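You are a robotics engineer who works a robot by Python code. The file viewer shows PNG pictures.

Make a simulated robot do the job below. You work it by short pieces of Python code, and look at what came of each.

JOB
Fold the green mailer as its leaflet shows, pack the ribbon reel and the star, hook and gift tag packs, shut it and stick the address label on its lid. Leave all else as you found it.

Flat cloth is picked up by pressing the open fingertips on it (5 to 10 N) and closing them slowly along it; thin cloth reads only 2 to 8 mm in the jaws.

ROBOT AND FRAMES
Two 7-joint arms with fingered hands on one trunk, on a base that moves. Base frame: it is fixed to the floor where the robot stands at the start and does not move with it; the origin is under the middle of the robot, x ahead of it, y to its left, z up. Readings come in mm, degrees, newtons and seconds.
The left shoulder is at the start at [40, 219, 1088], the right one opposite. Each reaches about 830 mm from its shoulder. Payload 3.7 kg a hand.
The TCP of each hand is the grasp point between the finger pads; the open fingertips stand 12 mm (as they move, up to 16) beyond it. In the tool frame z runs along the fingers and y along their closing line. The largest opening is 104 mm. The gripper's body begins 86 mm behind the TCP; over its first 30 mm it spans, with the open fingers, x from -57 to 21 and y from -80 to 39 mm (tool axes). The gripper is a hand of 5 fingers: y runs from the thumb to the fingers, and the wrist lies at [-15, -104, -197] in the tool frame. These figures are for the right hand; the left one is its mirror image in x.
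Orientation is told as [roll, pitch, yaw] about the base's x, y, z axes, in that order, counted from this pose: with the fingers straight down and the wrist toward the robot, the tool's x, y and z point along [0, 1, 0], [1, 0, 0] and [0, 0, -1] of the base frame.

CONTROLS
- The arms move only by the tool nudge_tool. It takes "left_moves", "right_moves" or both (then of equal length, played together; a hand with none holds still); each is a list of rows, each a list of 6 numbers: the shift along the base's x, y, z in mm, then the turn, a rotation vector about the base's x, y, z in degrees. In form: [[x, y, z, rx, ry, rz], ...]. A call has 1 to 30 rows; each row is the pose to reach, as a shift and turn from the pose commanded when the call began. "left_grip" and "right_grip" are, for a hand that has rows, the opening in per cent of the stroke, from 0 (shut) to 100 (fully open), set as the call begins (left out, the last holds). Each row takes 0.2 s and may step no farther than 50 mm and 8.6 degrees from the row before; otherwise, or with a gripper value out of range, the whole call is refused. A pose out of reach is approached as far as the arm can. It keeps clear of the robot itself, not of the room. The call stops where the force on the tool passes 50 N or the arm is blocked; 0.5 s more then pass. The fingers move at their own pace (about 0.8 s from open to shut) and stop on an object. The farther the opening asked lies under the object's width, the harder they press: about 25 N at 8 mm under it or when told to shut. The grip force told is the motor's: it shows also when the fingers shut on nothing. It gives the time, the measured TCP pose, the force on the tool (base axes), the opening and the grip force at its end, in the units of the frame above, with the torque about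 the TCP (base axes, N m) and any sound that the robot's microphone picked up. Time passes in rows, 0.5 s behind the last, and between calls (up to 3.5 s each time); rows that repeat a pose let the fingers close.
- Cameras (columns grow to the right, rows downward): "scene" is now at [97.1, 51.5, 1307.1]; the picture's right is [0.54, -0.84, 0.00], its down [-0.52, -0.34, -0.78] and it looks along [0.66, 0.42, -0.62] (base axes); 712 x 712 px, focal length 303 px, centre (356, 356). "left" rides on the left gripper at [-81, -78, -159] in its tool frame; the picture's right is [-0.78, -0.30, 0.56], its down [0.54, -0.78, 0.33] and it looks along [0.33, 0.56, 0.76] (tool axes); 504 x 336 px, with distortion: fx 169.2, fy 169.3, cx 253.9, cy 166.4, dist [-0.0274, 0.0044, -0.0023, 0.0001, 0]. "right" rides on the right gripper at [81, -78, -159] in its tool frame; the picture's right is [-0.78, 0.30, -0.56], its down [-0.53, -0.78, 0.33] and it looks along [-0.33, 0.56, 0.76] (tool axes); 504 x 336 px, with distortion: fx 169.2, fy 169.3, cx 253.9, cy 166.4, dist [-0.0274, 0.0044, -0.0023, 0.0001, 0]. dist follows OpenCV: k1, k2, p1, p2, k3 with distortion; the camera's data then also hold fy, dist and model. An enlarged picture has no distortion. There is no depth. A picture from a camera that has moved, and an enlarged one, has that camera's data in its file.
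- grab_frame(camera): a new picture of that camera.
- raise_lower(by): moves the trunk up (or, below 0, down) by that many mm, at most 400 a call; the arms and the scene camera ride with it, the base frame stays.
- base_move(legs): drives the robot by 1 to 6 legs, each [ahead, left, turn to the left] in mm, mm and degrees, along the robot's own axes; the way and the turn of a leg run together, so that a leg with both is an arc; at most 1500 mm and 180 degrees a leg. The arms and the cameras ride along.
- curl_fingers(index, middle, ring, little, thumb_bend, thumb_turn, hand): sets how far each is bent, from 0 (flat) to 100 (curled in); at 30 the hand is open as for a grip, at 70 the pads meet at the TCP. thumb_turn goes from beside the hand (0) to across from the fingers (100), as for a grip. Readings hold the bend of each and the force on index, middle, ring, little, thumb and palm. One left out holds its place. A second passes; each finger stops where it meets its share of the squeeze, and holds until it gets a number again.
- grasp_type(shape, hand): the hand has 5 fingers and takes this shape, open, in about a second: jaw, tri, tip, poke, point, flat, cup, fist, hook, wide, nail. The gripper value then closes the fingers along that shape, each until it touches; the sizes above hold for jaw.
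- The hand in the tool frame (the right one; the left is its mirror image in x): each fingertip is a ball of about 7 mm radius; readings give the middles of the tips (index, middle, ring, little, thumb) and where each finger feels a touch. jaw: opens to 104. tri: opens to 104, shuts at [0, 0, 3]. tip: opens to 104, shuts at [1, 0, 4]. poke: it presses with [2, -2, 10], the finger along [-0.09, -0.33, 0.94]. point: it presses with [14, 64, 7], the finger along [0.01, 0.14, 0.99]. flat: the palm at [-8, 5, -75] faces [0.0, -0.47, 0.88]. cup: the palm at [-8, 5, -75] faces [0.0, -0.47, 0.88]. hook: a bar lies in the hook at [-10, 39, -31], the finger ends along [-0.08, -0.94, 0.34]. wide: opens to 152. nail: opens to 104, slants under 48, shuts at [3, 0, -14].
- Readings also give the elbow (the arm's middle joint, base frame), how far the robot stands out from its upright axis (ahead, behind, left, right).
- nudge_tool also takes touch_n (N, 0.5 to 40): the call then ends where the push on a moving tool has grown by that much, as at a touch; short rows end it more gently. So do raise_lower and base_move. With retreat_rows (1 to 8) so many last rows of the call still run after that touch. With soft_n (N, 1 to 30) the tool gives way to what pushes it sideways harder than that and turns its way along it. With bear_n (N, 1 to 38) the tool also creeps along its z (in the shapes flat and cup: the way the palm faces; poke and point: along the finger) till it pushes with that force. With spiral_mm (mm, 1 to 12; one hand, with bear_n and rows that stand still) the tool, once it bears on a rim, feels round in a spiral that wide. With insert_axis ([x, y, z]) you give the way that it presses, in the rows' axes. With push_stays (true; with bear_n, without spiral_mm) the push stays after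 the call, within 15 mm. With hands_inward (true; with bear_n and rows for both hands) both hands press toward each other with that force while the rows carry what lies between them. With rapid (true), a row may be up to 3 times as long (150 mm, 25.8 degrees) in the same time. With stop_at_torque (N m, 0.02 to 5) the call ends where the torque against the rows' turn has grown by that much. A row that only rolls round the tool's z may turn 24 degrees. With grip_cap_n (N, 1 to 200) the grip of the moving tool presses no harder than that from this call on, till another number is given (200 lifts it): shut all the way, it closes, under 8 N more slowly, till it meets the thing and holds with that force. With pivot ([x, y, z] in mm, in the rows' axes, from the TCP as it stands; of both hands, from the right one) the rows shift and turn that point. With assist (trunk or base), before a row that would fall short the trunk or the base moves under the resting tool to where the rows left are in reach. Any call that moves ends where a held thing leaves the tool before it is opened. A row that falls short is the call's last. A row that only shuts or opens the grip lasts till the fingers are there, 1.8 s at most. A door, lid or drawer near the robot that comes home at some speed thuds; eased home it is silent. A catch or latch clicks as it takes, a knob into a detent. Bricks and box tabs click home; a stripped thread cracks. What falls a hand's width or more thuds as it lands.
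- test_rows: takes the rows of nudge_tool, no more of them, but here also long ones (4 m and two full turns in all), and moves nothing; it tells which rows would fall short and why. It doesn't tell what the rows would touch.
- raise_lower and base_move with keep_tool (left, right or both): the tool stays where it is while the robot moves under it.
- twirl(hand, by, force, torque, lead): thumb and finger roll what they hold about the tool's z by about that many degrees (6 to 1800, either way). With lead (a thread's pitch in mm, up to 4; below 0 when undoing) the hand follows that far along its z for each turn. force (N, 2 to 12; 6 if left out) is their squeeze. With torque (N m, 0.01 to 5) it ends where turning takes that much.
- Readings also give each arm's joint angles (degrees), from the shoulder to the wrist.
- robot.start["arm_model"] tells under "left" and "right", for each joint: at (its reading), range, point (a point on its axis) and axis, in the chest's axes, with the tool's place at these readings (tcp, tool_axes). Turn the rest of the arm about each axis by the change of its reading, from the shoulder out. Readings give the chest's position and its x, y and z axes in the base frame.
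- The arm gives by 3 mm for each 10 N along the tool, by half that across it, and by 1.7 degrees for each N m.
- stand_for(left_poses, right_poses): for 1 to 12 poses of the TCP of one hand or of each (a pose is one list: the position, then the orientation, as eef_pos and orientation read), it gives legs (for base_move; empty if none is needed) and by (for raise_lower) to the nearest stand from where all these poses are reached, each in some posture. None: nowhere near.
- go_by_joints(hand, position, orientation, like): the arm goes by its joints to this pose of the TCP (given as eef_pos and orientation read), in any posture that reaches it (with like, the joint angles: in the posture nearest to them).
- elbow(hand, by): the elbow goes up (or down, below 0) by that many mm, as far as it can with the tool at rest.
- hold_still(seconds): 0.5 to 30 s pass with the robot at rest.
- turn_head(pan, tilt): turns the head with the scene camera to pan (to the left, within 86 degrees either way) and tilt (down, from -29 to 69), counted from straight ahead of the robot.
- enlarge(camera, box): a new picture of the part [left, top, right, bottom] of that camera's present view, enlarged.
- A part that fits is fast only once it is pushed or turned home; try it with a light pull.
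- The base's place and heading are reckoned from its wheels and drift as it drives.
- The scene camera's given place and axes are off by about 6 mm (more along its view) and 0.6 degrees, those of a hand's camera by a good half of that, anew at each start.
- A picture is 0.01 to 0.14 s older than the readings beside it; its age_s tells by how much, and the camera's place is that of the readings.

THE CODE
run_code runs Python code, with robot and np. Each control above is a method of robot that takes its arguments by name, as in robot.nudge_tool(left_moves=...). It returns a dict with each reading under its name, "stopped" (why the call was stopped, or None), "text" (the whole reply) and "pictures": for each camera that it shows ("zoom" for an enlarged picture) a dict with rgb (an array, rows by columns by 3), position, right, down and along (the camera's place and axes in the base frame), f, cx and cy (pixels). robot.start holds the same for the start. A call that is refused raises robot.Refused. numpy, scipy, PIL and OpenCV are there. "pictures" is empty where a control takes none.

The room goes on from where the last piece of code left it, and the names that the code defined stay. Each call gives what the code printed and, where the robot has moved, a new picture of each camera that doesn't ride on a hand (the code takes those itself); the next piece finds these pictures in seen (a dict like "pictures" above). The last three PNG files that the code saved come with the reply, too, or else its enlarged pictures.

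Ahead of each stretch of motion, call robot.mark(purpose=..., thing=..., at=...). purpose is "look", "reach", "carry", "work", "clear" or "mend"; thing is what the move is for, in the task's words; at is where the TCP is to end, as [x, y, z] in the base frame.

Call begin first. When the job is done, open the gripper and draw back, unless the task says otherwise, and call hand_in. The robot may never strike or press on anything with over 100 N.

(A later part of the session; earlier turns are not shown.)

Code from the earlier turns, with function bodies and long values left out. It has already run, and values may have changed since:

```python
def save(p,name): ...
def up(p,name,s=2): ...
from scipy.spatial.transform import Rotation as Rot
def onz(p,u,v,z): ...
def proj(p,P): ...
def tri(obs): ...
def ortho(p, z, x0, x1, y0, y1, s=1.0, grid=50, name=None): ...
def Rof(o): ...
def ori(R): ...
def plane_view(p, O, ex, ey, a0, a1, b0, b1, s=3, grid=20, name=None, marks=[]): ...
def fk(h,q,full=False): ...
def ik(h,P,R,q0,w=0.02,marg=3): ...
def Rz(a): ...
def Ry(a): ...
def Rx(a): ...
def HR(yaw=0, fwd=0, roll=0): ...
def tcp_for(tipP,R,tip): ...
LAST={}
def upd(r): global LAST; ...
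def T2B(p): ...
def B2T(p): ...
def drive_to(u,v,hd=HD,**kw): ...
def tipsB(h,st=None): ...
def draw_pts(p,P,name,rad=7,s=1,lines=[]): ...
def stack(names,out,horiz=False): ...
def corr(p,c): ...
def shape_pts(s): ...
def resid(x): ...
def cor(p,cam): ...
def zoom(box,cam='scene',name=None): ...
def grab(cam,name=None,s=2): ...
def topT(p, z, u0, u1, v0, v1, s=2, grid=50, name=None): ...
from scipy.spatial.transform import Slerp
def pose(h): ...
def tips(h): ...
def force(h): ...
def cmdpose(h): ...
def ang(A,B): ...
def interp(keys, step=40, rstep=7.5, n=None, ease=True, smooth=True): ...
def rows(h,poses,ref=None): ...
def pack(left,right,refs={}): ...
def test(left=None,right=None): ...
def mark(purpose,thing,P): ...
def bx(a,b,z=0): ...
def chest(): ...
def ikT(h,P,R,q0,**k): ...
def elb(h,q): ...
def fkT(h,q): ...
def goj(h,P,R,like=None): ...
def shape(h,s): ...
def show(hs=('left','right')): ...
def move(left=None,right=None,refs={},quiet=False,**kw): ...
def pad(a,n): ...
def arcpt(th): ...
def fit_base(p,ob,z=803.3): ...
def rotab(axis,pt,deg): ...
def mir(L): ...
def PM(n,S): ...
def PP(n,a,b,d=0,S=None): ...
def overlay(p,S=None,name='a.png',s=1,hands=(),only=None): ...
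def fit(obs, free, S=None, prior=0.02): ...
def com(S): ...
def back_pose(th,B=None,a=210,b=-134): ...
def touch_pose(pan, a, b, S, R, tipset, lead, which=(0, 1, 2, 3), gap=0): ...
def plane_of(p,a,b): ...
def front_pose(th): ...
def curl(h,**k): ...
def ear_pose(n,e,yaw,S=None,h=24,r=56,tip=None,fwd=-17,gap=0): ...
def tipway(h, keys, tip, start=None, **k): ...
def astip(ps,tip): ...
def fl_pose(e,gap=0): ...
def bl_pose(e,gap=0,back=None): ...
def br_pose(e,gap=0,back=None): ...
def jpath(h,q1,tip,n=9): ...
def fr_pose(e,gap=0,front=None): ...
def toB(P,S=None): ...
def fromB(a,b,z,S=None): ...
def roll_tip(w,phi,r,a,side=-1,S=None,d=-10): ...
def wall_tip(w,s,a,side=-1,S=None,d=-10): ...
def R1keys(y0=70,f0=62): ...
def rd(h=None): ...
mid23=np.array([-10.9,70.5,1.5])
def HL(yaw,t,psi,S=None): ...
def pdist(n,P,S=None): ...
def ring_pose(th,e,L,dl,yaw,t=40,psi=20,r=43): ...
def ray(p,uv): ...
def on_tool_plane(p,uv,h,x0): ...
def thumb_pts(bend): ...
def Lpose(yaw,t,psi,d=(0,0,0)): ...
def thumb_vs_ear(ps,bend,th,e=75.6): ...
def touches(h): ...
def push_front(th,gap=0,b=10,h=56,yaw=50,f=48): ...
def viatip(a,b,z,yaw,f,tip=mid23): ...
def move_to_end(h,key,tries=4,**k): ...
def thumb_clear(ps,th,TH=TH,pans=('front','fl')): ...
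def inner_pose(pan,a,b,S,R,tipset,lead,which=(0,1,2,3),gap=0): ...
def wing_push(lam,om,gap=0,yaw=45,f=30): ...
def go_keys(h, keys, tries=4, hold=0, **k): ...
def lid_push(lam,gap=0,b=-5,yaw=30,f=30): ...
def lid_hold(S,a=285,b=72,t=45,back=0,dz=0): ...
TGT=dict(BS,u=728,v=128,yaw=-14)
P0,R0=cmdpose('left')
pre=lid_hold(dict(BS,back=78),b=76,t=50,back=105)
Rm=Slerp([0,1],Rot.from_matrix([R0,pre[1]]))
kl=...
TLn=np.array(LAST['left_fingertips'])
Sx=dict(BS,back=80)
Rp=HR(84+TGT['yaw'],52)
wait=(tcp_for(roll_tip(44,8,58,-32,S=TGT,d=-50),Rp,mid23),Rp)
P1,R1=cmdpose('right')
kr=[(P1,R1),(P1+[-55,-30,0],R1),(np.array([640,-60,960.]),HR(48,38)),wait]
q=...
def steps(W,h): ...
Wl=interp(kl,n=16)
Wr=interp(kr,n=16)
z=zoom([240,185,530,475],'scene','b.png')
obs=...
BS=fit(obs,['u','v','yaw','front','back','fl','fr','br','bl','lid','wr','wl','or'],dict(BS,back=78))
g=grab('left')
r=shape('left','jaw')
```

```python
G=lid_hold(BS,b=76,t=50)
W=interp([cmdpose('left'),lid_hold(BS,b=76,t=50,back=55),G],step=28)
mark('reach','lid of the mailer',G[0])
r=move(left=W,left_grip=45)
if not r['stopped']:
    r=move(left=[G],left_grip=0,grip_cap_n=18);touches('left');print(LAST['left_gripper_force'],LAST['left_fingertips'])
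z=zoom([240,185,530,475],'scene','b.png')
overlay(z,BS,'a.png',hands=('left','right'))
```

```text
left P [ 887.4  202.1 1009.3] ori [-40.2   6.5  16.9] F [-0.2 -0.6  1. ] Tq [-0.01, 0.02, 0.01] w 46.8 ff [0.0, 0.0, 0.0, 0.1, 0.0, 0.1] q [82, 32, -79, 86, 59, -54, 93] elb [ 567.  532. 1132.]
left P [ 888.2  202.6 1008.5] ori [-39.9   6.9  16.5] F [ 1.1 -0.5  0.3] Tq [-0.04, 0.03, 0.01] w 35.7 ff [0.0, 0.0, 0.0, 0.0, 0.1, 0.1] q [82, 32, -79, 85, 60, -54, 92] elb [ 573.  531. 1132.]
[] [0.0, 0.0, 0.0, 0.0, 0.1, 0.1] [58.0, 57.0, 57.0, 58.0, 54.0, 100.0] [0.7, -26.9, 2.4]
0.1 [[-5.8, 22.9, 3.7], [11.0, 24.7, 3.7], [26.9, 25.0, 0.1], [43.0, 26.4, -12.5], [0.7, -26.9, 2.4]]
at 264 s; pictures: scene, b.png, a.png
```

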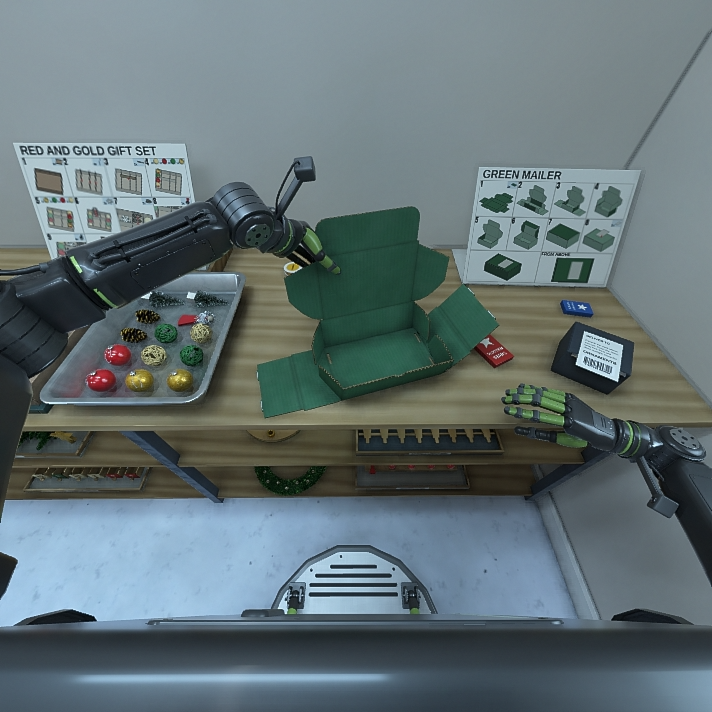

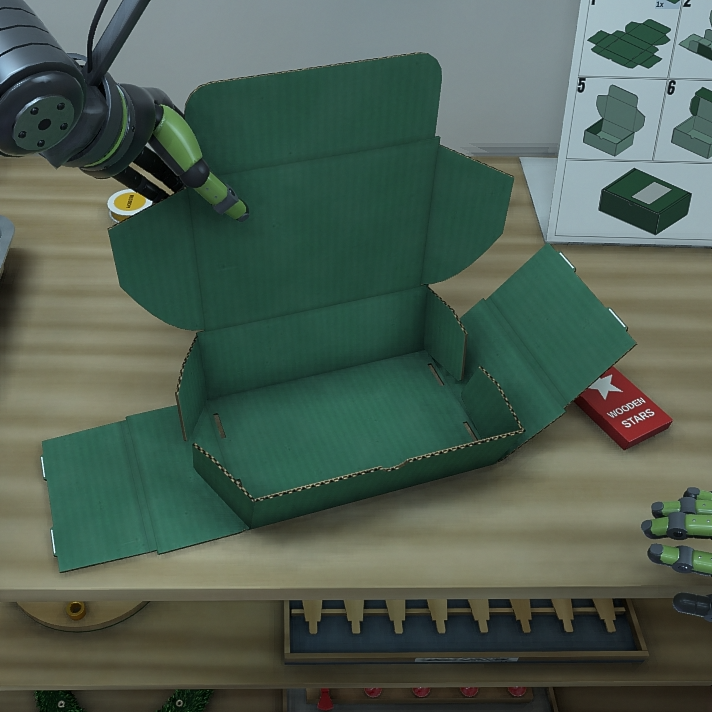

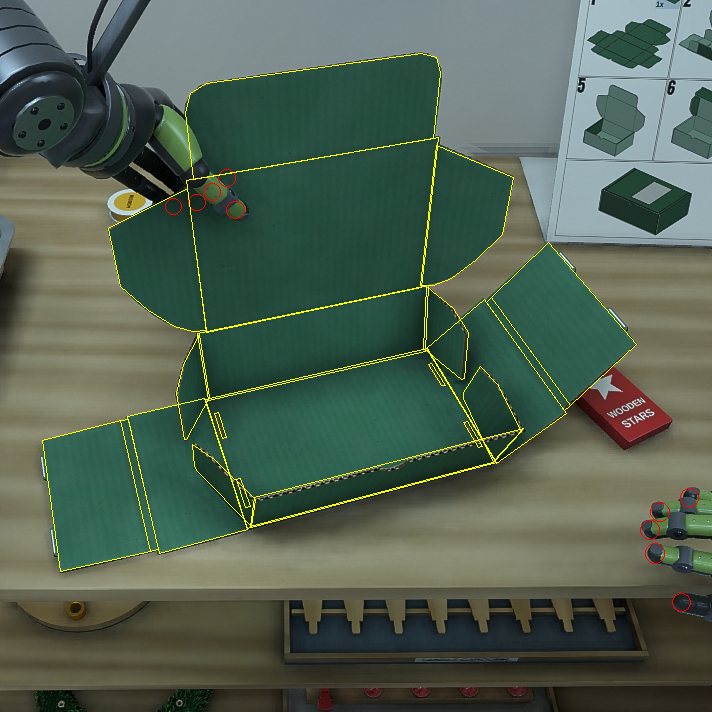

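```python
def grip(h,val,cap=None,n=1,**kw):
    k={h+'_moves':[[0]*6]*n,h+'_grip':val}
    if cap: k['grip_cap_n']=cap
    r=upd(robot.nudge_tool(**k,**kw));print(r['stopped'],'t',r['t'],'w',LAST[h+'_gripper_width'],'gf',LAST[h+'_gripper_force']);show([h]);touches(h);return r
r=grip('left',0,18);print(LAST['left_fingertips'])
z=zoom([240,185,530,475],'scene','b.png')
overlay(z,BS,'a.png',hands=('left','right'))
```

```text
None t 266.0 w 0.0 gf 17.7
left P [ 888.2  202.7 1008.3] ori [-39.9   6.8  16.5] F [-0.1 -0.1  0.2] Tq [0.04, -0.03, 0.0] w 0.0 ff [11.9, 1.3, 3.3, 0.2, 16.6, 0.0] q [82, 32, -79, 85, 60, -54, 92] elb [ 573.  531. 1132.]
['left_touch: [[-10.2, -2.3, 4.1], [10.8, -1.8, 2.0], [28.0, -2.8, 0.6], -, [-2.0, -4.8, 2.7]]'] [11.9, 1.3, 3.3, 0.2, 16.6, 0.0] [70.0, 71.0, 71.0, 72.0, 68.0, 100.0] [-2.2, -10.2, 2.7]
[[-10.0, 2.0, 5.0], [8.8, 3.9, 2.1], [27.7, 1.5, 1.3], [42.3, 2.3, -12.2], [-2.2, -10.2, 2.7]]
at 266 s; pictures: scene, b.png, a.png
```

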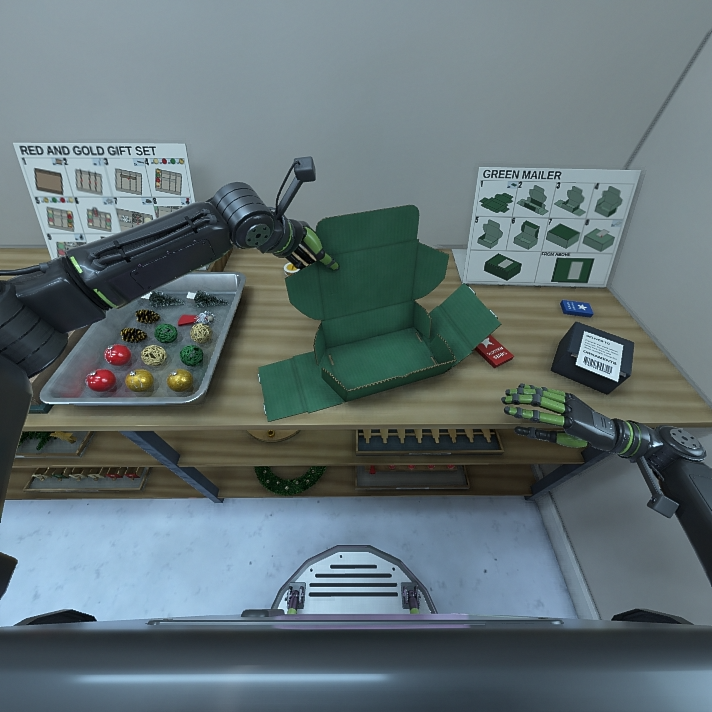

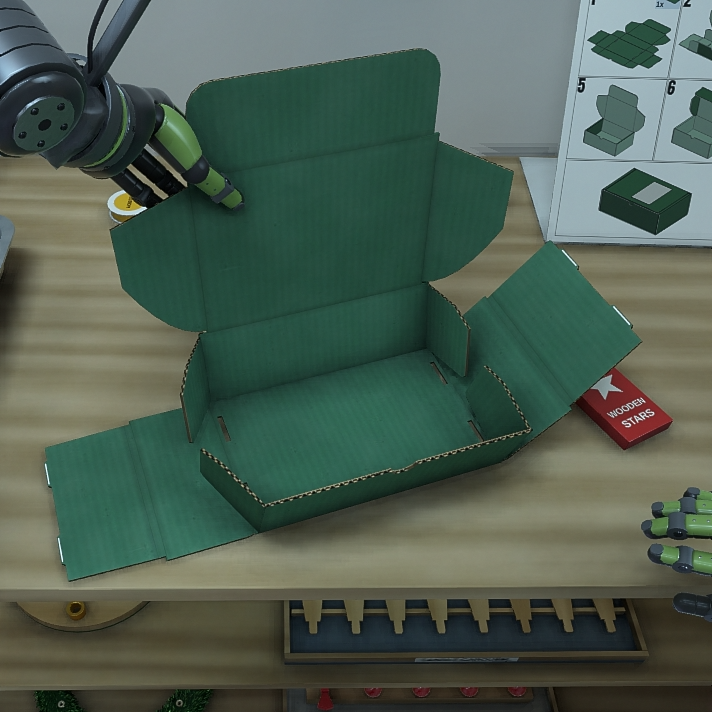

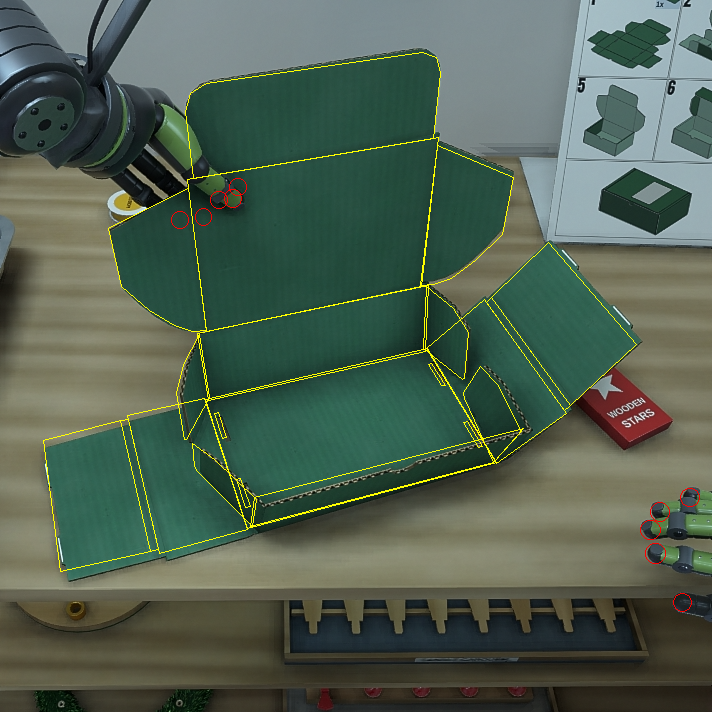

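```python
obs=[(z,'front',-154,117.5,(264,505),-1.5),(z,'front',-154,-117.5,(530,431),-1.5),(z,'lid',305,-109.5,(439,134)),(z,'wl',275,177.5,(110,230)),(z,'wr',275,-177.5,(513,172)),(z,'back',154,117.5,(201,333)),(z,'back',154,-117.5,(429,282)),
(z,'il',-72,279.5,(69,580)),(z,'il',72,279.5,(45,447)),(z,'ol',-79,198,(168,560)),(z,'base',57,114,(220,417)),(z,'base',57,-114,(433,362)),(z,'ir',72,-279.5,(551,241)),(z,'ir',-72,-279.5,(641,342))]
BS=fit(obs,['u','v','yaw','back','lid'],BS)
def H4(ps): M=np.eye(4);M[:3,:3]=ps[1];M[:3,3]=ps[0];return M
GL=np.linalg.inv(PM('lid',BS))@H4(cmdpose('left'))
def by_lid(S,dz=0,G=None):
    M=PM('lid',S)@(GL if G is None else G);return M[:3,3]+[0,0,dz],M[:3,:3]
def mixS(A,B,t,**k): return dict(A,**{n:A[n]+(B[n]-A[n])*t for n in ('u','v','yaw')},**k)
TGT=dict(BS,u=726,v=128,yaw=-15)
ks=[by_lid(mixS(BS,TGT,t,back=th),dz) for t,th,dz in ((0.05,82,0.5),(0.25,88,1.5),(0.5,89,1.5),(0.75,89,1.5),(1,89,1))]
W=interp([cmdpose('left')]+ks,step=14,rstep=2.8);print(len(W),steps(W,'left'))
t_=test(left=W)
if 'every row' in t_['text']:
    mark('carry','mailer',W[-1][0])
    r=move(left=W);touches('left')
    z=zoom([230,215,520,505],'scene','b.png')
    overlay(z,dict(TGT,back=89),'a.png',hands=('left','right'))
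```

```text
{'u': 800.3, 'v': 90.0, 'yaw': 17.8, 'back': 71.6, 'lid': 10.5} res [ 0.1 -1.4  1.2 -1.6 -2.   1.4  1.  -0.2 -1.3  1.5 -0.5  1.8 -0.2  1.6 -0.2 -0.7  1.8  0.4 -0.4 -1.2  1.  -0.3  0.1  1.8 -0.8  0.5  0.3  0.2]
20 (np.float64(9.6), np.float64(2.7))
TEST: every row is in reach
left fingertips at the last pose, as now bent (base frame): [[543.0, 611.0, 1017.0], [541.0, 628.0, 1006.0], [536.0, 642.0, 995.0], [530.0, 661.0, 995.0], [530.0, 614.0, 1010.0]]
left P [ 799.1  191.4 1012.5] ori [-39.7 -10.6 -16. ] F [-0.1 -0.3  0.1] Tq [0.01, -0.04, 0.01] w 0.0 ff [12.8, 1.4, 1.7, 0.1, 15.7, 0.0] q [86, 45, -91, 100, 78, -26, 56] elb [ 534.  590. 1156.]
['left_touch: [[-7.1, -1.5, 4.8], [9.7, -2.1, 3.1], [26.3, -3.4, 0.0], -, [-0.2, -5.5, 3.0]]'] [12.8, 1.4, 1.7, 0.1, 15.7, 0.0] [70.0, 71.0, 72.0, 72.0, 68.0, 100.0] [-0.9, -10.0, 2.1]
at 270 s; pictures: scene, b.png, a.png
```

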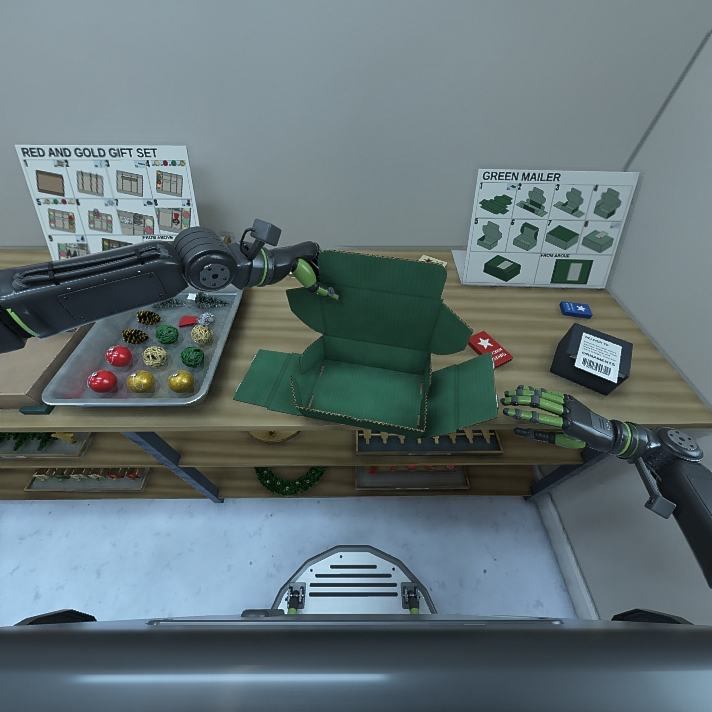

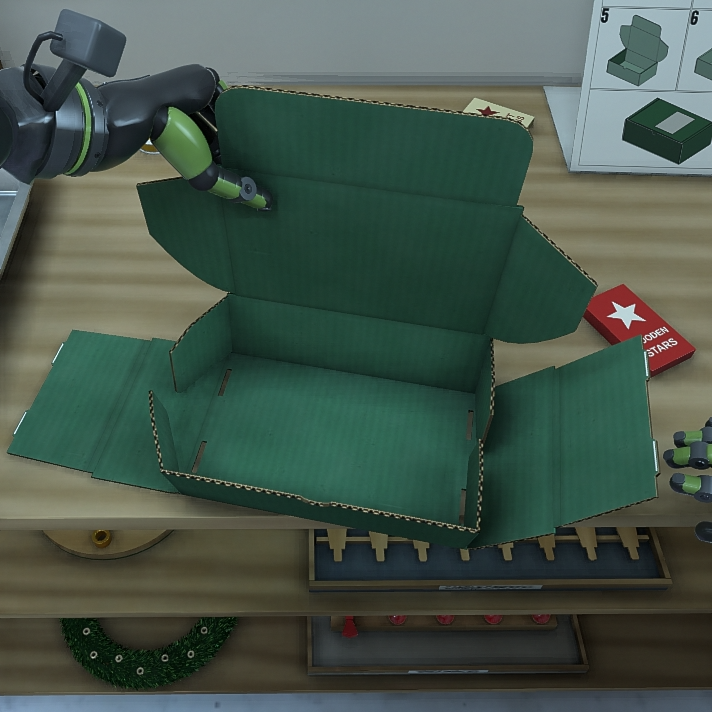

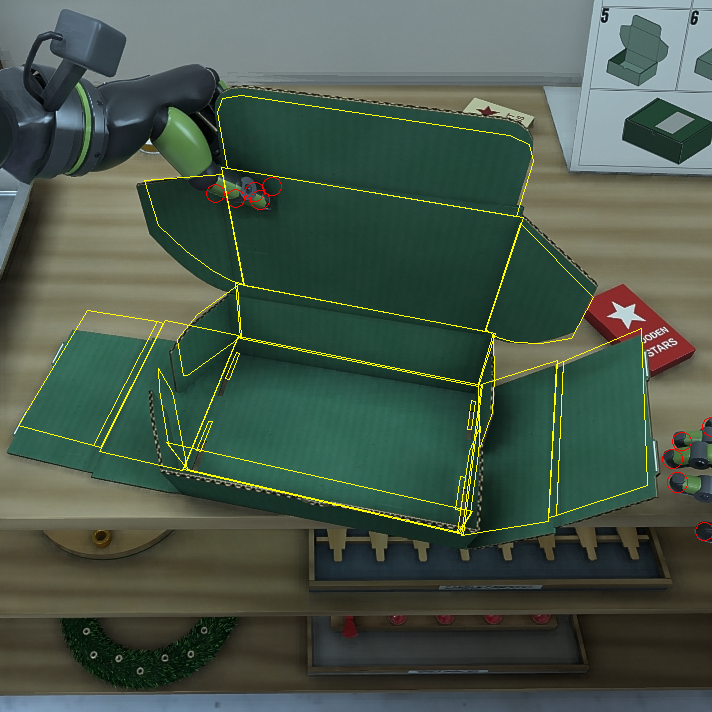

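```python
obs=[(z,'front',-154,117.5,(163,470),-1.5),(z,'front',-154,-117.5,(478,530),-1.5),(z,'lid',305,-109.5,(524,207)),(z,'wl',275,177.5,(136,185)),(z,'wr',275,-177.5,(597,286)),(z,'back',154,117.5,(227,293)),(z,'back',154,-117.5,(493,339)),
(z,'il',-72,279.5,(8,453)),(z,'il',72,279.5,(71,330)),(z,'ol',-79,198,(91,477)),(z,'base',57,114,(227,369)),(z,'base',57,-114,(472,410)),(z,'ir',72,-279.5,(641,336)),(z,'ir',-72,-279.5,(657,498)),(z,'fl',-136,191,(151,391)),(z,'bl',82.5,189.5,(176,391))]
BS=fit(obs,['u','v','yaw','back','lid','front','wr','or','tilt','roll'],dict(TGT,back=84))
overlay(z,BS,'a.png',hands=('left','right'))
print(np.round(np.linalg.inv(PM('lid',BS))@H4(cmdpose('left')),2));print(np.round(GL,2))
```

```text
{'u': 710.5, 'v': 131.1, 'yaw': -12.2, 'back': 84.7, 'lid': 9.0, 'front': 75.5, 'wr': 29.8, 'or': 42.5, 'tilt': 0.8, 'roll': 0.3} res [ 0.4  0.3  0.9 -0.1 -0.9  1.4  1.5 -0.7 -0.5 -0.5  0.1  2.1 -1.3 -1.9 -1.4  0.2  0.9 -0.7  1.   0.2  2.4 -0.3 -2.  -0.3 -0.5  0.3 -0.5  0.8 -0.3
  0.   0.5  0.8]
[[ -0.6   0.1  -0.8 287.2]
 [  0.8  -0.1  -0.7  78.9]
 [ -0.1  -1.   -0.   -2.3]
 [  0.    0.    0.    1. ]]
[[ -0.6   0.   -0.8 288.9]
 [  0.8  -0.   -0.6  80.5]
 [ -0.   -1.   -0.    0.8]
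 [  0.    0.    0.    1. ]]
at 270 s; pictures: a.png
```

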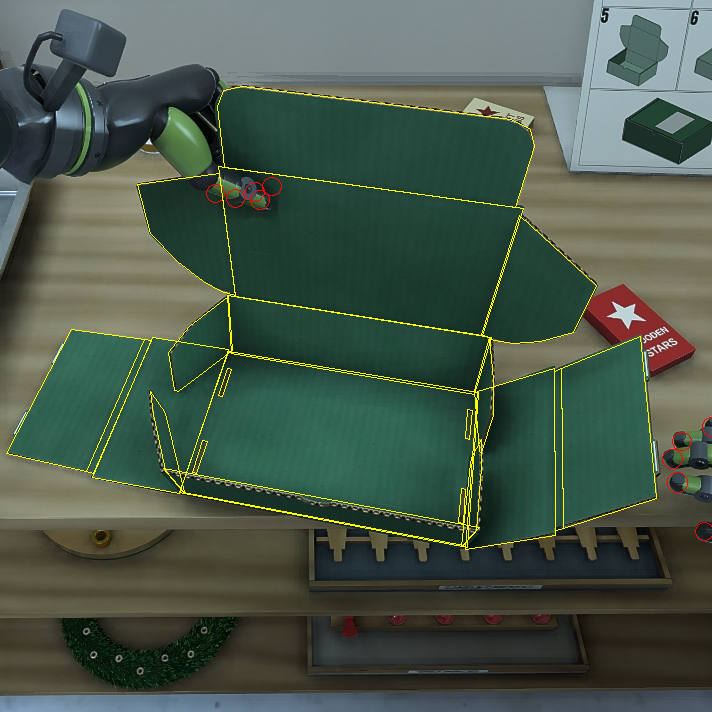

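```python
GL=np.linalg.inv(PM('lid',BS))@H4(cmdpose('left'))
BS.update(tilt=0,roll=0);Y=BS['yaw']
print(by_lid(BS)[0]-cmdpose('left')[0])
def lid_at(th,dn=3.0,S=None):
    S=dict(S or BS,back=th);P,R=by_lid(S);h=PP('base',77.5,80,0,S);d=P-h;d/=np.linalg.norm(d);return P-d*dn,R
Wl=interp([cmdpose('left'),lid_at(84),lid_at(76),lid_at(67)],step=12,rstep=3)
Rp=HR(84+Y,52)
Wr=interp([cmdpose('right'),(tcp_for(roll_tip(43,8,58,-25,d=-14),Rp,mid23),Rp)],n=len(Wl))
t_=test(left=Wl,right=Wr)
if 'every row' in t_['text']:
    mark('work','lid of the mailer',Wl[-1][0])
    r=move(left=Wl,right=Wr);touches('left')
    z=zoom([230,215,520,505],'scene','b.png')
    overlay(z,dict(BS,back=67),'a.png',hands=('left','right'))
```

```text
[ 3.2  0.6 -1.6]
TEST: every row is in reach
left fingertips at the last pose, as now bent (base frame): [[603.0, 642.0, 999.0], [597.0, 654.0, 989.0], [590.0, 667.0, 980.0], [584.0, 685.0, 980.0], [589.0, 642.0, 999.0]]
right fingertips at the last pose, as now bent (base frame): [[553.0, 292.0, 896.0], [569.0, 302.0, 897.0], [587.0, 302.0, 899.0], [610.0, 289.0, 904.0], [573.0, 253.0, 835.0]]
left P [ 863.1  178.6 1002. ] ori [-41.3   7.5 -16.2] F [1.9 0.7 4.1] Tq [0.02, -0.0, 0.04] w 0.0 ff [13.4, 1.9, 1.8, 0.0, 16.6, 0.0] q [85, 28, -85, 68, 107, -47, 32] elb [ 582.  516. 1153.]
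right P [ 614.6 -125.9  841.2] ori [  0.2 -51.9  71.8] F [-0.3  1.2 -0.1] Tq [-0.06, 0.03, -0.02] w 60.3 ff [0.0, 0.0, 0.0, 0.1, 0.1, 0.1] q [-6, 43, 6, 82, 134, -82, -99] elb [ 278. -269.  940.]
['left_touch: [[-6.0, -0.9, 3.8], [9.9, -1.8, 3.8], [27.6, -4.7, 0.5], -, [-0.3, -3.8, 2.9]]'] [13.4, 1.9, 1.8, 0.0, 16.6, 0.0] [70.0, 71.0, 72.0, 72.0, 68.0, 100.0] [0.1, -9.0, 2.5]
at 272 s; pictures: scene, b.png, a.png
```

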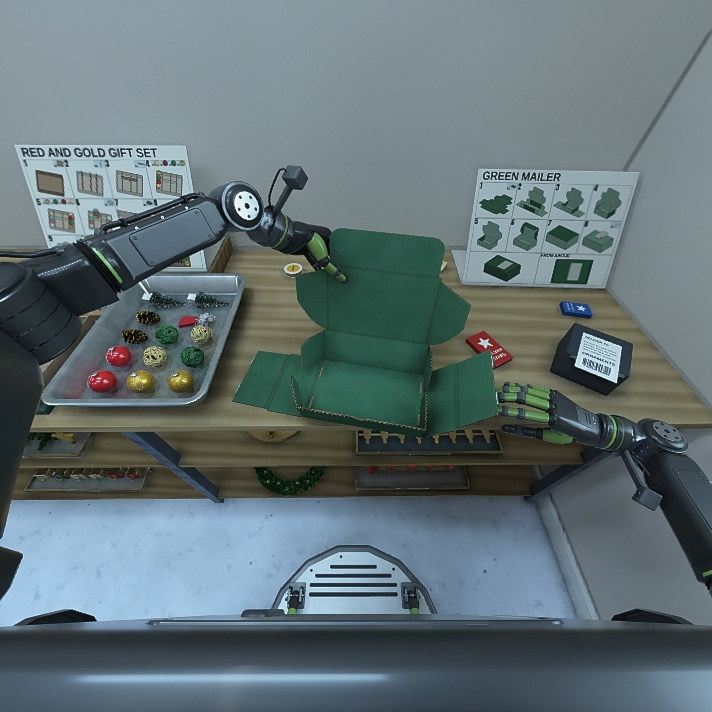

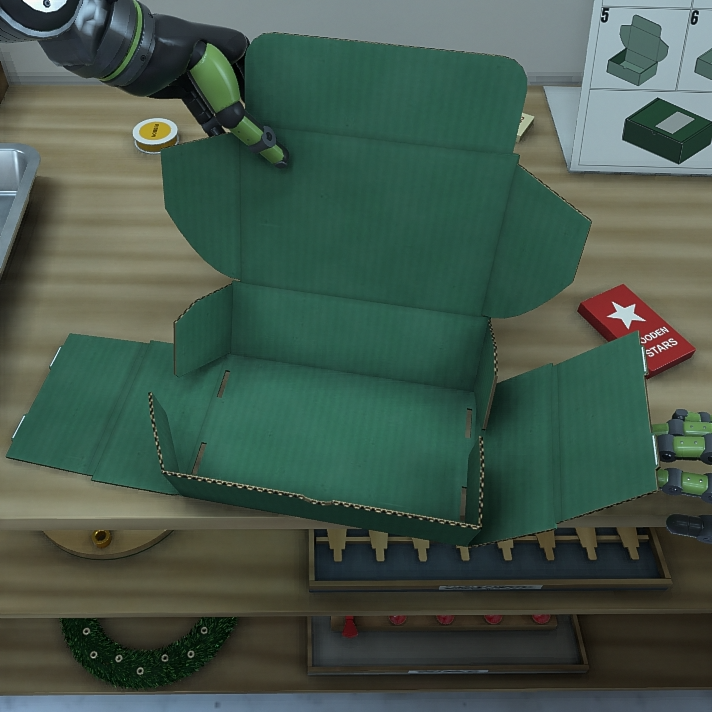

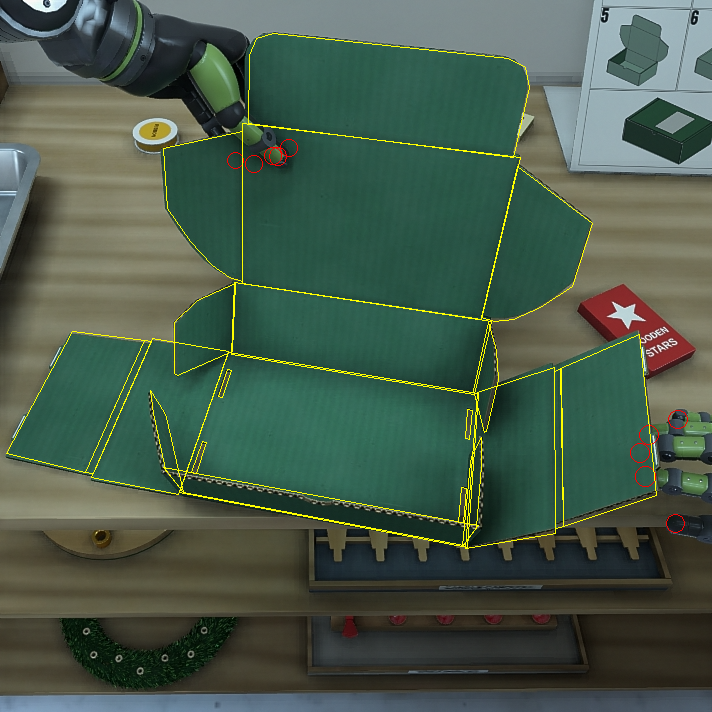

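```python
obs=[(z,'front',-154,117.5,(163,472),-1.5),(z,'front',-154,-117.5,(480,528),-1.5),(z,'lid',305,-109.5,(519,154)),(z,'wl',275,177.5,(161,151)),(z,'wr',275,-177.5,(592,222)),(z,'back',154,117.5,(234,281)),(z,'back',154,-117.5,(489,318)),
(z,'il',-72,279.5,(6,457)),(z,'il',72,279.5,(69,334)),(z,'ol',-79,198,(91,480)),(z,'base',57,114,(227,371)),(z,'base',57,-114,(470,409)),(z,'ir',72,-279.5,(638,331)),(z,'ir',-72,-279.5,(657,491))]
BS=fit(obs,['u','v','yaw','back','lid','front','wr','or'],dict(BS,back=67));Y=BS['yaw']
print('wing edge',toB(PP('wr',220,-177.5)))
K=[(roll_tip(w,ph,r_,a),HR(yw+Y,f)) for w,ph,r_,a,yw,f in [(46,8,58,-24,85,52),(60,10,58,-22,87,50),(74,12,58,-20,89,48),(86,14,58,-18,90,46)]]
W=tipway('right',K,mid23,start=cmdpose('right'),step=18);print(len(W))
t_=test(right=W)
if 'every row' in t_['text']:
    mark('work','right side wall of the mailer',W[-1][0])
    r=move(right=W);touches('right');show(['left'])
    z=zoom([230,215,520,505],'scene','b.png')
    overlay(z,dict(BS,**{'or':86,'sr':9,'ir':5}),'a.png',hands=('left','right'))
```

```text
{'u': 710.7, 'v': 131.1, 'yaw': -11.5, 'back': 64.6, 'lid': 12.4, 'front': 74.5, 'wr': 27.6, 'or': 42.8} res [ 0.4  0.4  0.3 -0.2 -1.4  3.   0.6 -1.2 -1.  -1.1 -0.8  0.6  0.5  0.1 -0.2  0.3  1.1 -0.4  0.8  0.1  1.3 -0.2 -0.7 -0.4 -0.3  0.3 -0.1  0.2]
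wing edge [  93.1 -169.1  139.3]
9
TEST: every row is in reach
right fingertips at the last pose, as now bent (base frame): [[519.0, 388.0, 945.0], [535.0, 401.0, 946.0], [552.0, 403.0, 948.0], [576.0, 393.0, 955.0], [547.0, 347.0, 889.0]]
right P [646.  -33.9 897.4] ori [ -0.4 -45.9  78.6] F [0.1 0.  0.9] Tq [0.01, -0.04, 0.0] w 60.3 ff [0.0, 0.4, 0.0, 0.0, 0.0, 0.1] q [5, 44, -6, 97, 125, -71, -82] elb [ 323. -272.  947.]
['right_touch: [-, [-9.6, 73.2, 8.5], -, -, -]'] [0.0, 0.4, 0.0, 0.0, 0.0, 0.1] [24.0, 24.0, 23.0, 25.0, 73.0, 100.0] [0.3, -8.5, 3.5]
left P [ 863.9  178.7 1001.1] ori [-41.2   7.5 -16.3] F [ 1.7 -0.9  3. ] Tq [0.02, -0.0, 0.0] w 0.0 ff [12.7, 1.7, 2.0, 0.0, 16.4, 0.0] q [86, 28, -87, 68, 108, -46, 32] elb [ 582.  514. 1157.]
at 274 s; pictures: scene, b.png, a.png
```

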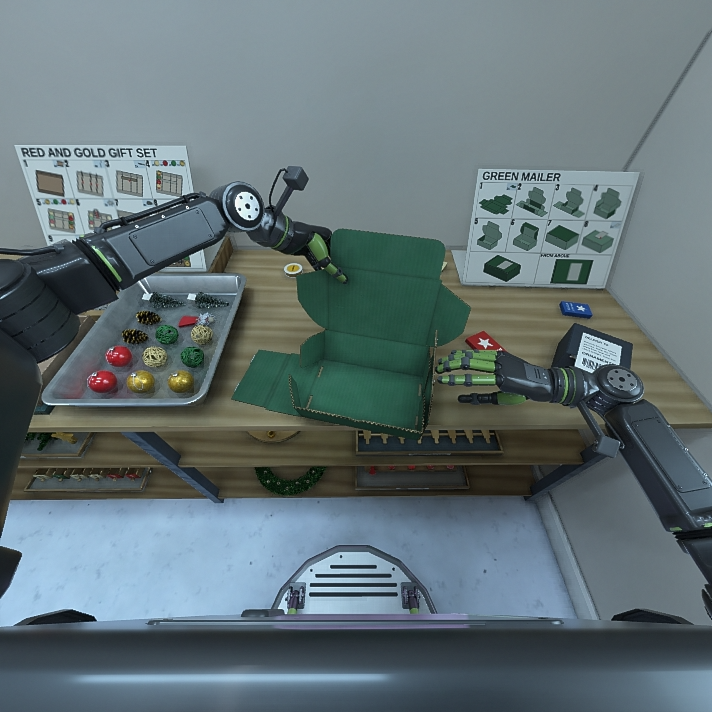

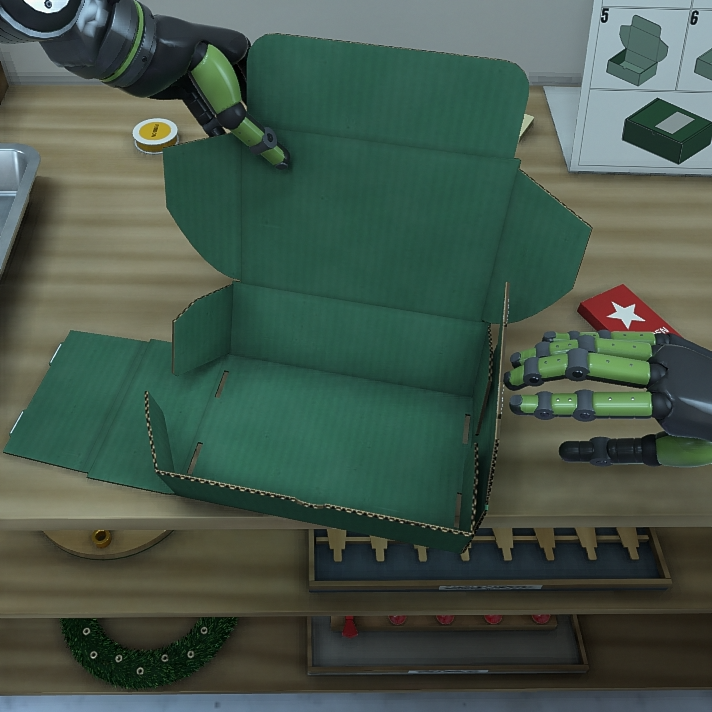

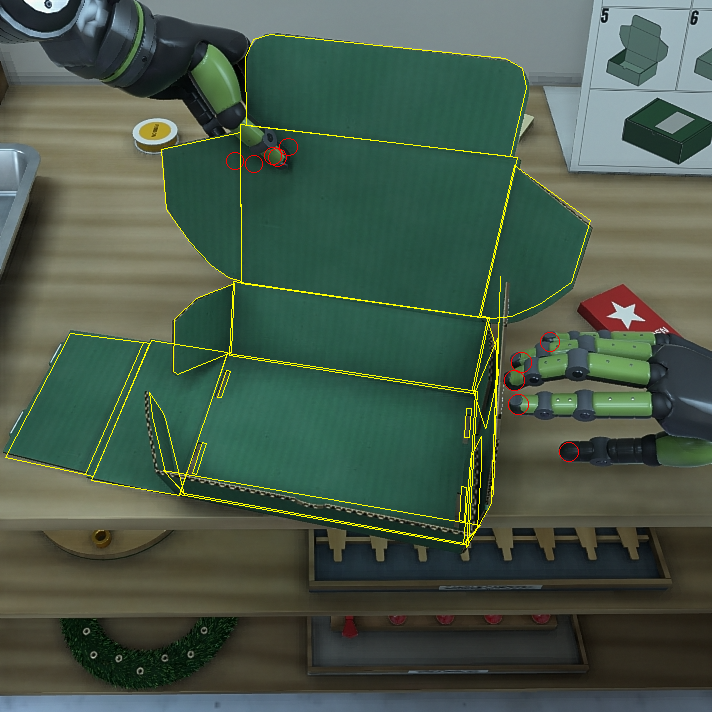

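```python
obs=[(z,'front',-154,117.5,(157,469),-1.5),(z,'front',-154,-117.5,(471,534),-1.5),(z,'lid',305,-109.5,(520,159)),(z,'wl',275,177.5,(163,149)),(z,'wr',275,-177.5,(593,229)),(z,'back',154,117.5,(234,281)),(z,'back',154,-117.5,(490,322)),
(z,'il',-72,279.5,(3,452)),(z,'il',72,279.5,(70,330)),(z,'ol',-79,198,(87,477)),(z,'base',57,114,(226,372)),(z,'base',57,-114,(468,415)),(z,'ir',72,-279.5,(507,282))]
BS=fit(obs,['u','v','yaw','back','lid','front','wr','roll'],dict(BS,**{'or':87,'sr':6,'ir':3}));Y=BS['yaw']
BS['roll']=0
GL=np.linalg.inv(PM('lid',BS))@H4(cmdpose('left'));print(np.round(GL[:3,3],1))
Wl=interp([cmdpose('left'),lid_at(72,dn=1.0),lid_at(78,dn=1.5),lid_at(84,dn=1.5)],step=12,rstep=3)
Wr=interp([cmdpose('right'),(tcp_for(roll_tip(88,10,65,-2),HR(90+Y,46),mid23),HR(90+Y,46))],n=len(Wl))
print(np.round(toB(tips('right')[1])),np.round(toB(Wr[-1][0]+Wr[-1][1]@mid23)))
t_=test(left=Wl,right=Wr)
if 'every row' in t_['text']:
    mark('work','back wall of the mailer, by its lid',Wl[-1][0])
    r=move(left=Wl,right=Wr);touches('left');touches('right')
    z=zoom([250,235,500,485],'scene','b.png')
    overlay(z,dict(BS,back=84),'a.png',hands=('left','right'))
```

```text
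{'u': 707.8, 'v': 134.5, 'yaw': -13.1, 'back': 63.7, 'lid': 13.2, 'front': 75.3, 'wr': 27.2, 'roll': 0.1} res [ 0.   0.8  1.4 -0.6 -0.8  3.3  1.3 -0.6 -1.1 -1.4 -0.1  0.3 -0.6  1.4 -0.1  0.   1.   0.1  0.2 -0.1  1.  -1.2 -0.6 -0.7 -1.3  0.4]
[287.5  78.4  -1.5]
[ -10. -128.  143.] [  -2. -122.  148.]
TEST: every row is in reach
left fingertips at the last pose, as now bent (base frame): [[536.0, 614.0, 1009.0], [533.0, 628.0, 999.0], [528.0, 642.0, 990.0], [523.0, 659.0, 990.0], [523.0, 615.0, 1003.0]]
right fingertips at the last pose, as now bent (base frame): [[527.0, 398.0, 950.0], [545.0, 410.0, 950.0], [560.0, 412.0, 953.0], [584.0, 401.0, 960.0], [553.0, 355.0, 894.0]]
left P [ 794.8  195.4 1011.4] ori [-40.5 -12.5 -16. ] F [0.5 0.2 3.6] Tq [0.02, -0.02, 0.01] w 0.0 ff [13.1, 1.6, 2.7, 0.0, 15.9, 0.0] q [86, 47, -93, 102, 76, -22, 57] elb [ 527.  600. 1155.]
right P [657.1 -30.1 900.5] ori [  0.3 -46.1  76.6] F [0.4 0.6 0.4] Tq [-0.01, -0.01, 0.02] w 60.2 ff [0.1, 0.0, 0.0, 0.1, 0.1, 0.0] q [6, 44, -7, 96, 125, -69, -81] elb [ 330. -274.  946.]
['left_touch: [[-5.2, -1.3, 3.9], [10.4, -2.2, 3.0], [27.0, -4.4, -0.1], -, [0.6, -4.7, 2.9]]'] [13.1, 1.6, 2.7, 0.0, 15.9, 0.0] [70.0, 71.0, 71.0, 72.0, 68.0, 100.0] [0.4, -9.5, 2.7]
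[] [0.1, 0.0, 0.0, 0.1, 0.1, 0.0] [24.0, 26.0, 23.0, 21.0, 72.0, 100.0] [0.3, -8.5, 3.5]
at 277 s; pictures: scene, b.png, a.png
```

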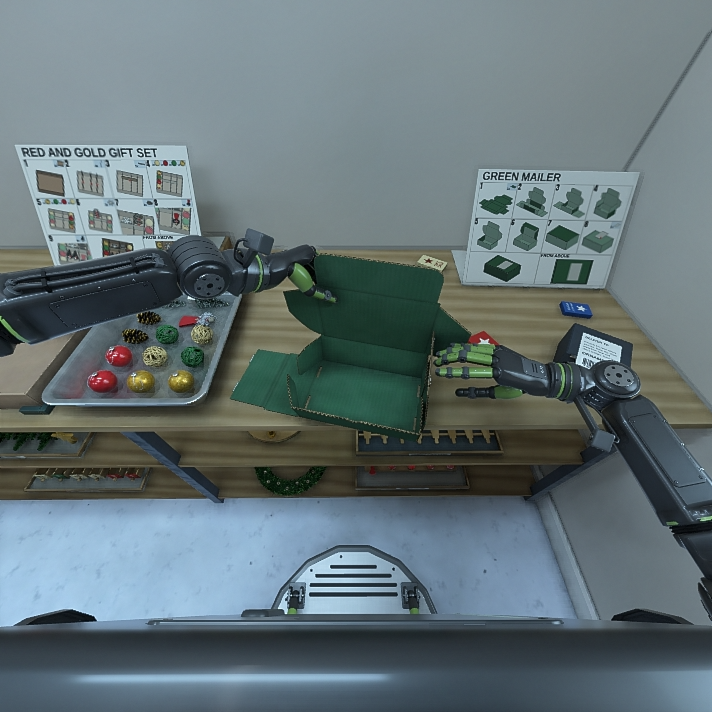

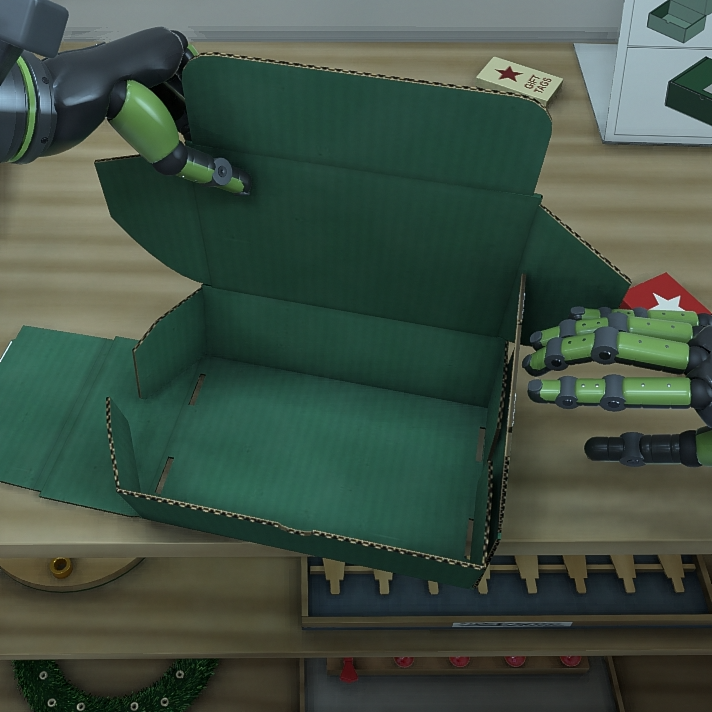

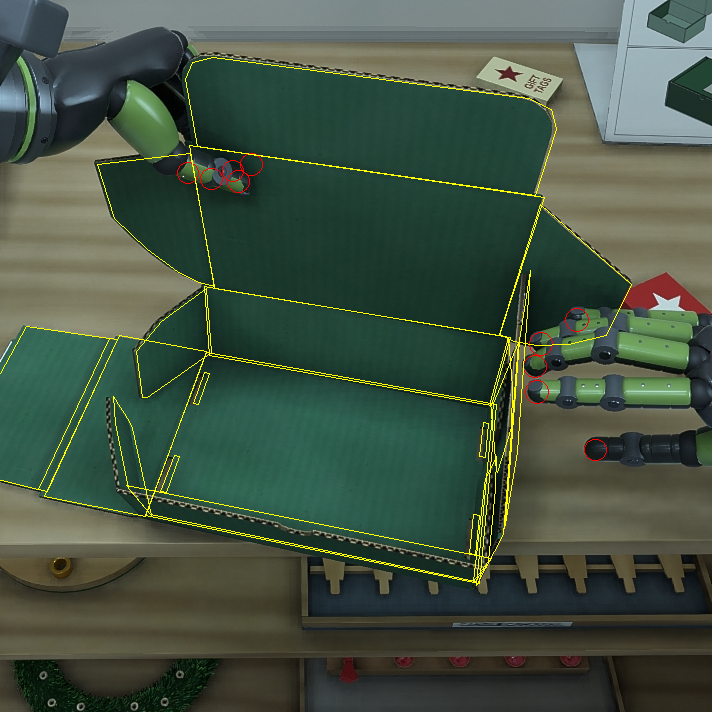

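```python
obs=[(z,'front',-154,117.5,(118,489),-1.5),(z,'front',-154,-117.5,(482,568),-1.5),(z,'lid',305,-109.5,(541,196)),(z,'wl',275,177.5,(95,161)),(z,'wr',275,-177.5,(631,282)),(z,'back',154,117.5,(203,286)),
(z,'il',72,279.5,(23,325)),(z,'ol',-79,198,(40,497)),(z,'base',57,114,(203,375)),(z,'base',57,-114,(482,429)),(z,'base',-57,114,(158,493))]
BS=fit(obs,['u','v','yaw','back','lid','front','wr'],dict(BS,back=84));Y=BS['yaw']
K=[(roll_tip(w,ph,r_,a),HR(yw+Y,f)) for w,ph,r_,a,yw,f in [(90,14,64,-2,90,46),(91,28,60,-2,90,45),(91,44,56,-2,90,44),(91,60,52,-2,90,42)]]
W=tipway('right',K,mid23,start=cmdpose('right'),step=9);print(len(W),[np.round(toB(k[0])).tolist() for k in K])
mark('work','right inner panel of the mailer',W[-1][0])
r=move(right=W,touch_n=6);touches('right');show(['left'])
z=zoom([250,235,500,485],'scene','b.png')
overlay(z,dict(BS,**{'or':91,'sr':32,'ir':28}),'a.png',hands=('left','right'))
```

```text
{'u': 704.9, 'v': 138.5, 'yaw': -13.9, 'back': 82.5, 'lid': 13.6, 'front': 75.4, 'wr': 24.1} res [-0.1  0.2  1.3 -0.1 -0.6  0.9  1.1 -0.4 -0.4 -0.3 -0.6  0.3  0.8  0.4 -1.1 -0.8  0.4 -0.4  0.1 -0.6 -0.7  0.8]
10 [[-2.0, -112.0, 147.0], [-2.0, -96.0, 139.0], [-2.0, -83.0, 128.0], [-2.0, -74.0, 115.0]]
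right P [661.5  17.5 873.3] ori [  0.1 -42.1  76.3] F [-0.3 -2.1  0.6] Tq [0.16, -0.04, -0.04] w 61.6 ff [1.2, 1.5, 0.1, 0.1, 0.1, 0.0] q [8, 40, -14, 99, 116, -63, -77] elb [ 339. -253.  932.]
['right_touch: [[8.2, 68.2, 3.0], [-12.1, 78.1, 4.9], -, -, -]'] [1.2, 1.5, 0.1, 0.1, 0.1, 0.0] [23.0, 21.0, 23.0, 23.0, 73.0, 100.0] [0.3, -8.5, 3.5]
left P [ 793.6  196.5 1009.5] ori [-40.5 -12.5 -16. ] F [0.4 0.8 2.8] Tq [0.02, -0.01, 0.03] w 0.0 ff [12.9, 1.5, 2.5, 0.0, 16.4, 0.0] q [86, 47, -93, 102, 75, -22, 58] elb [ 525.  603. 1154.]
at 280 s; pictures: scene, b.png, a.png
```

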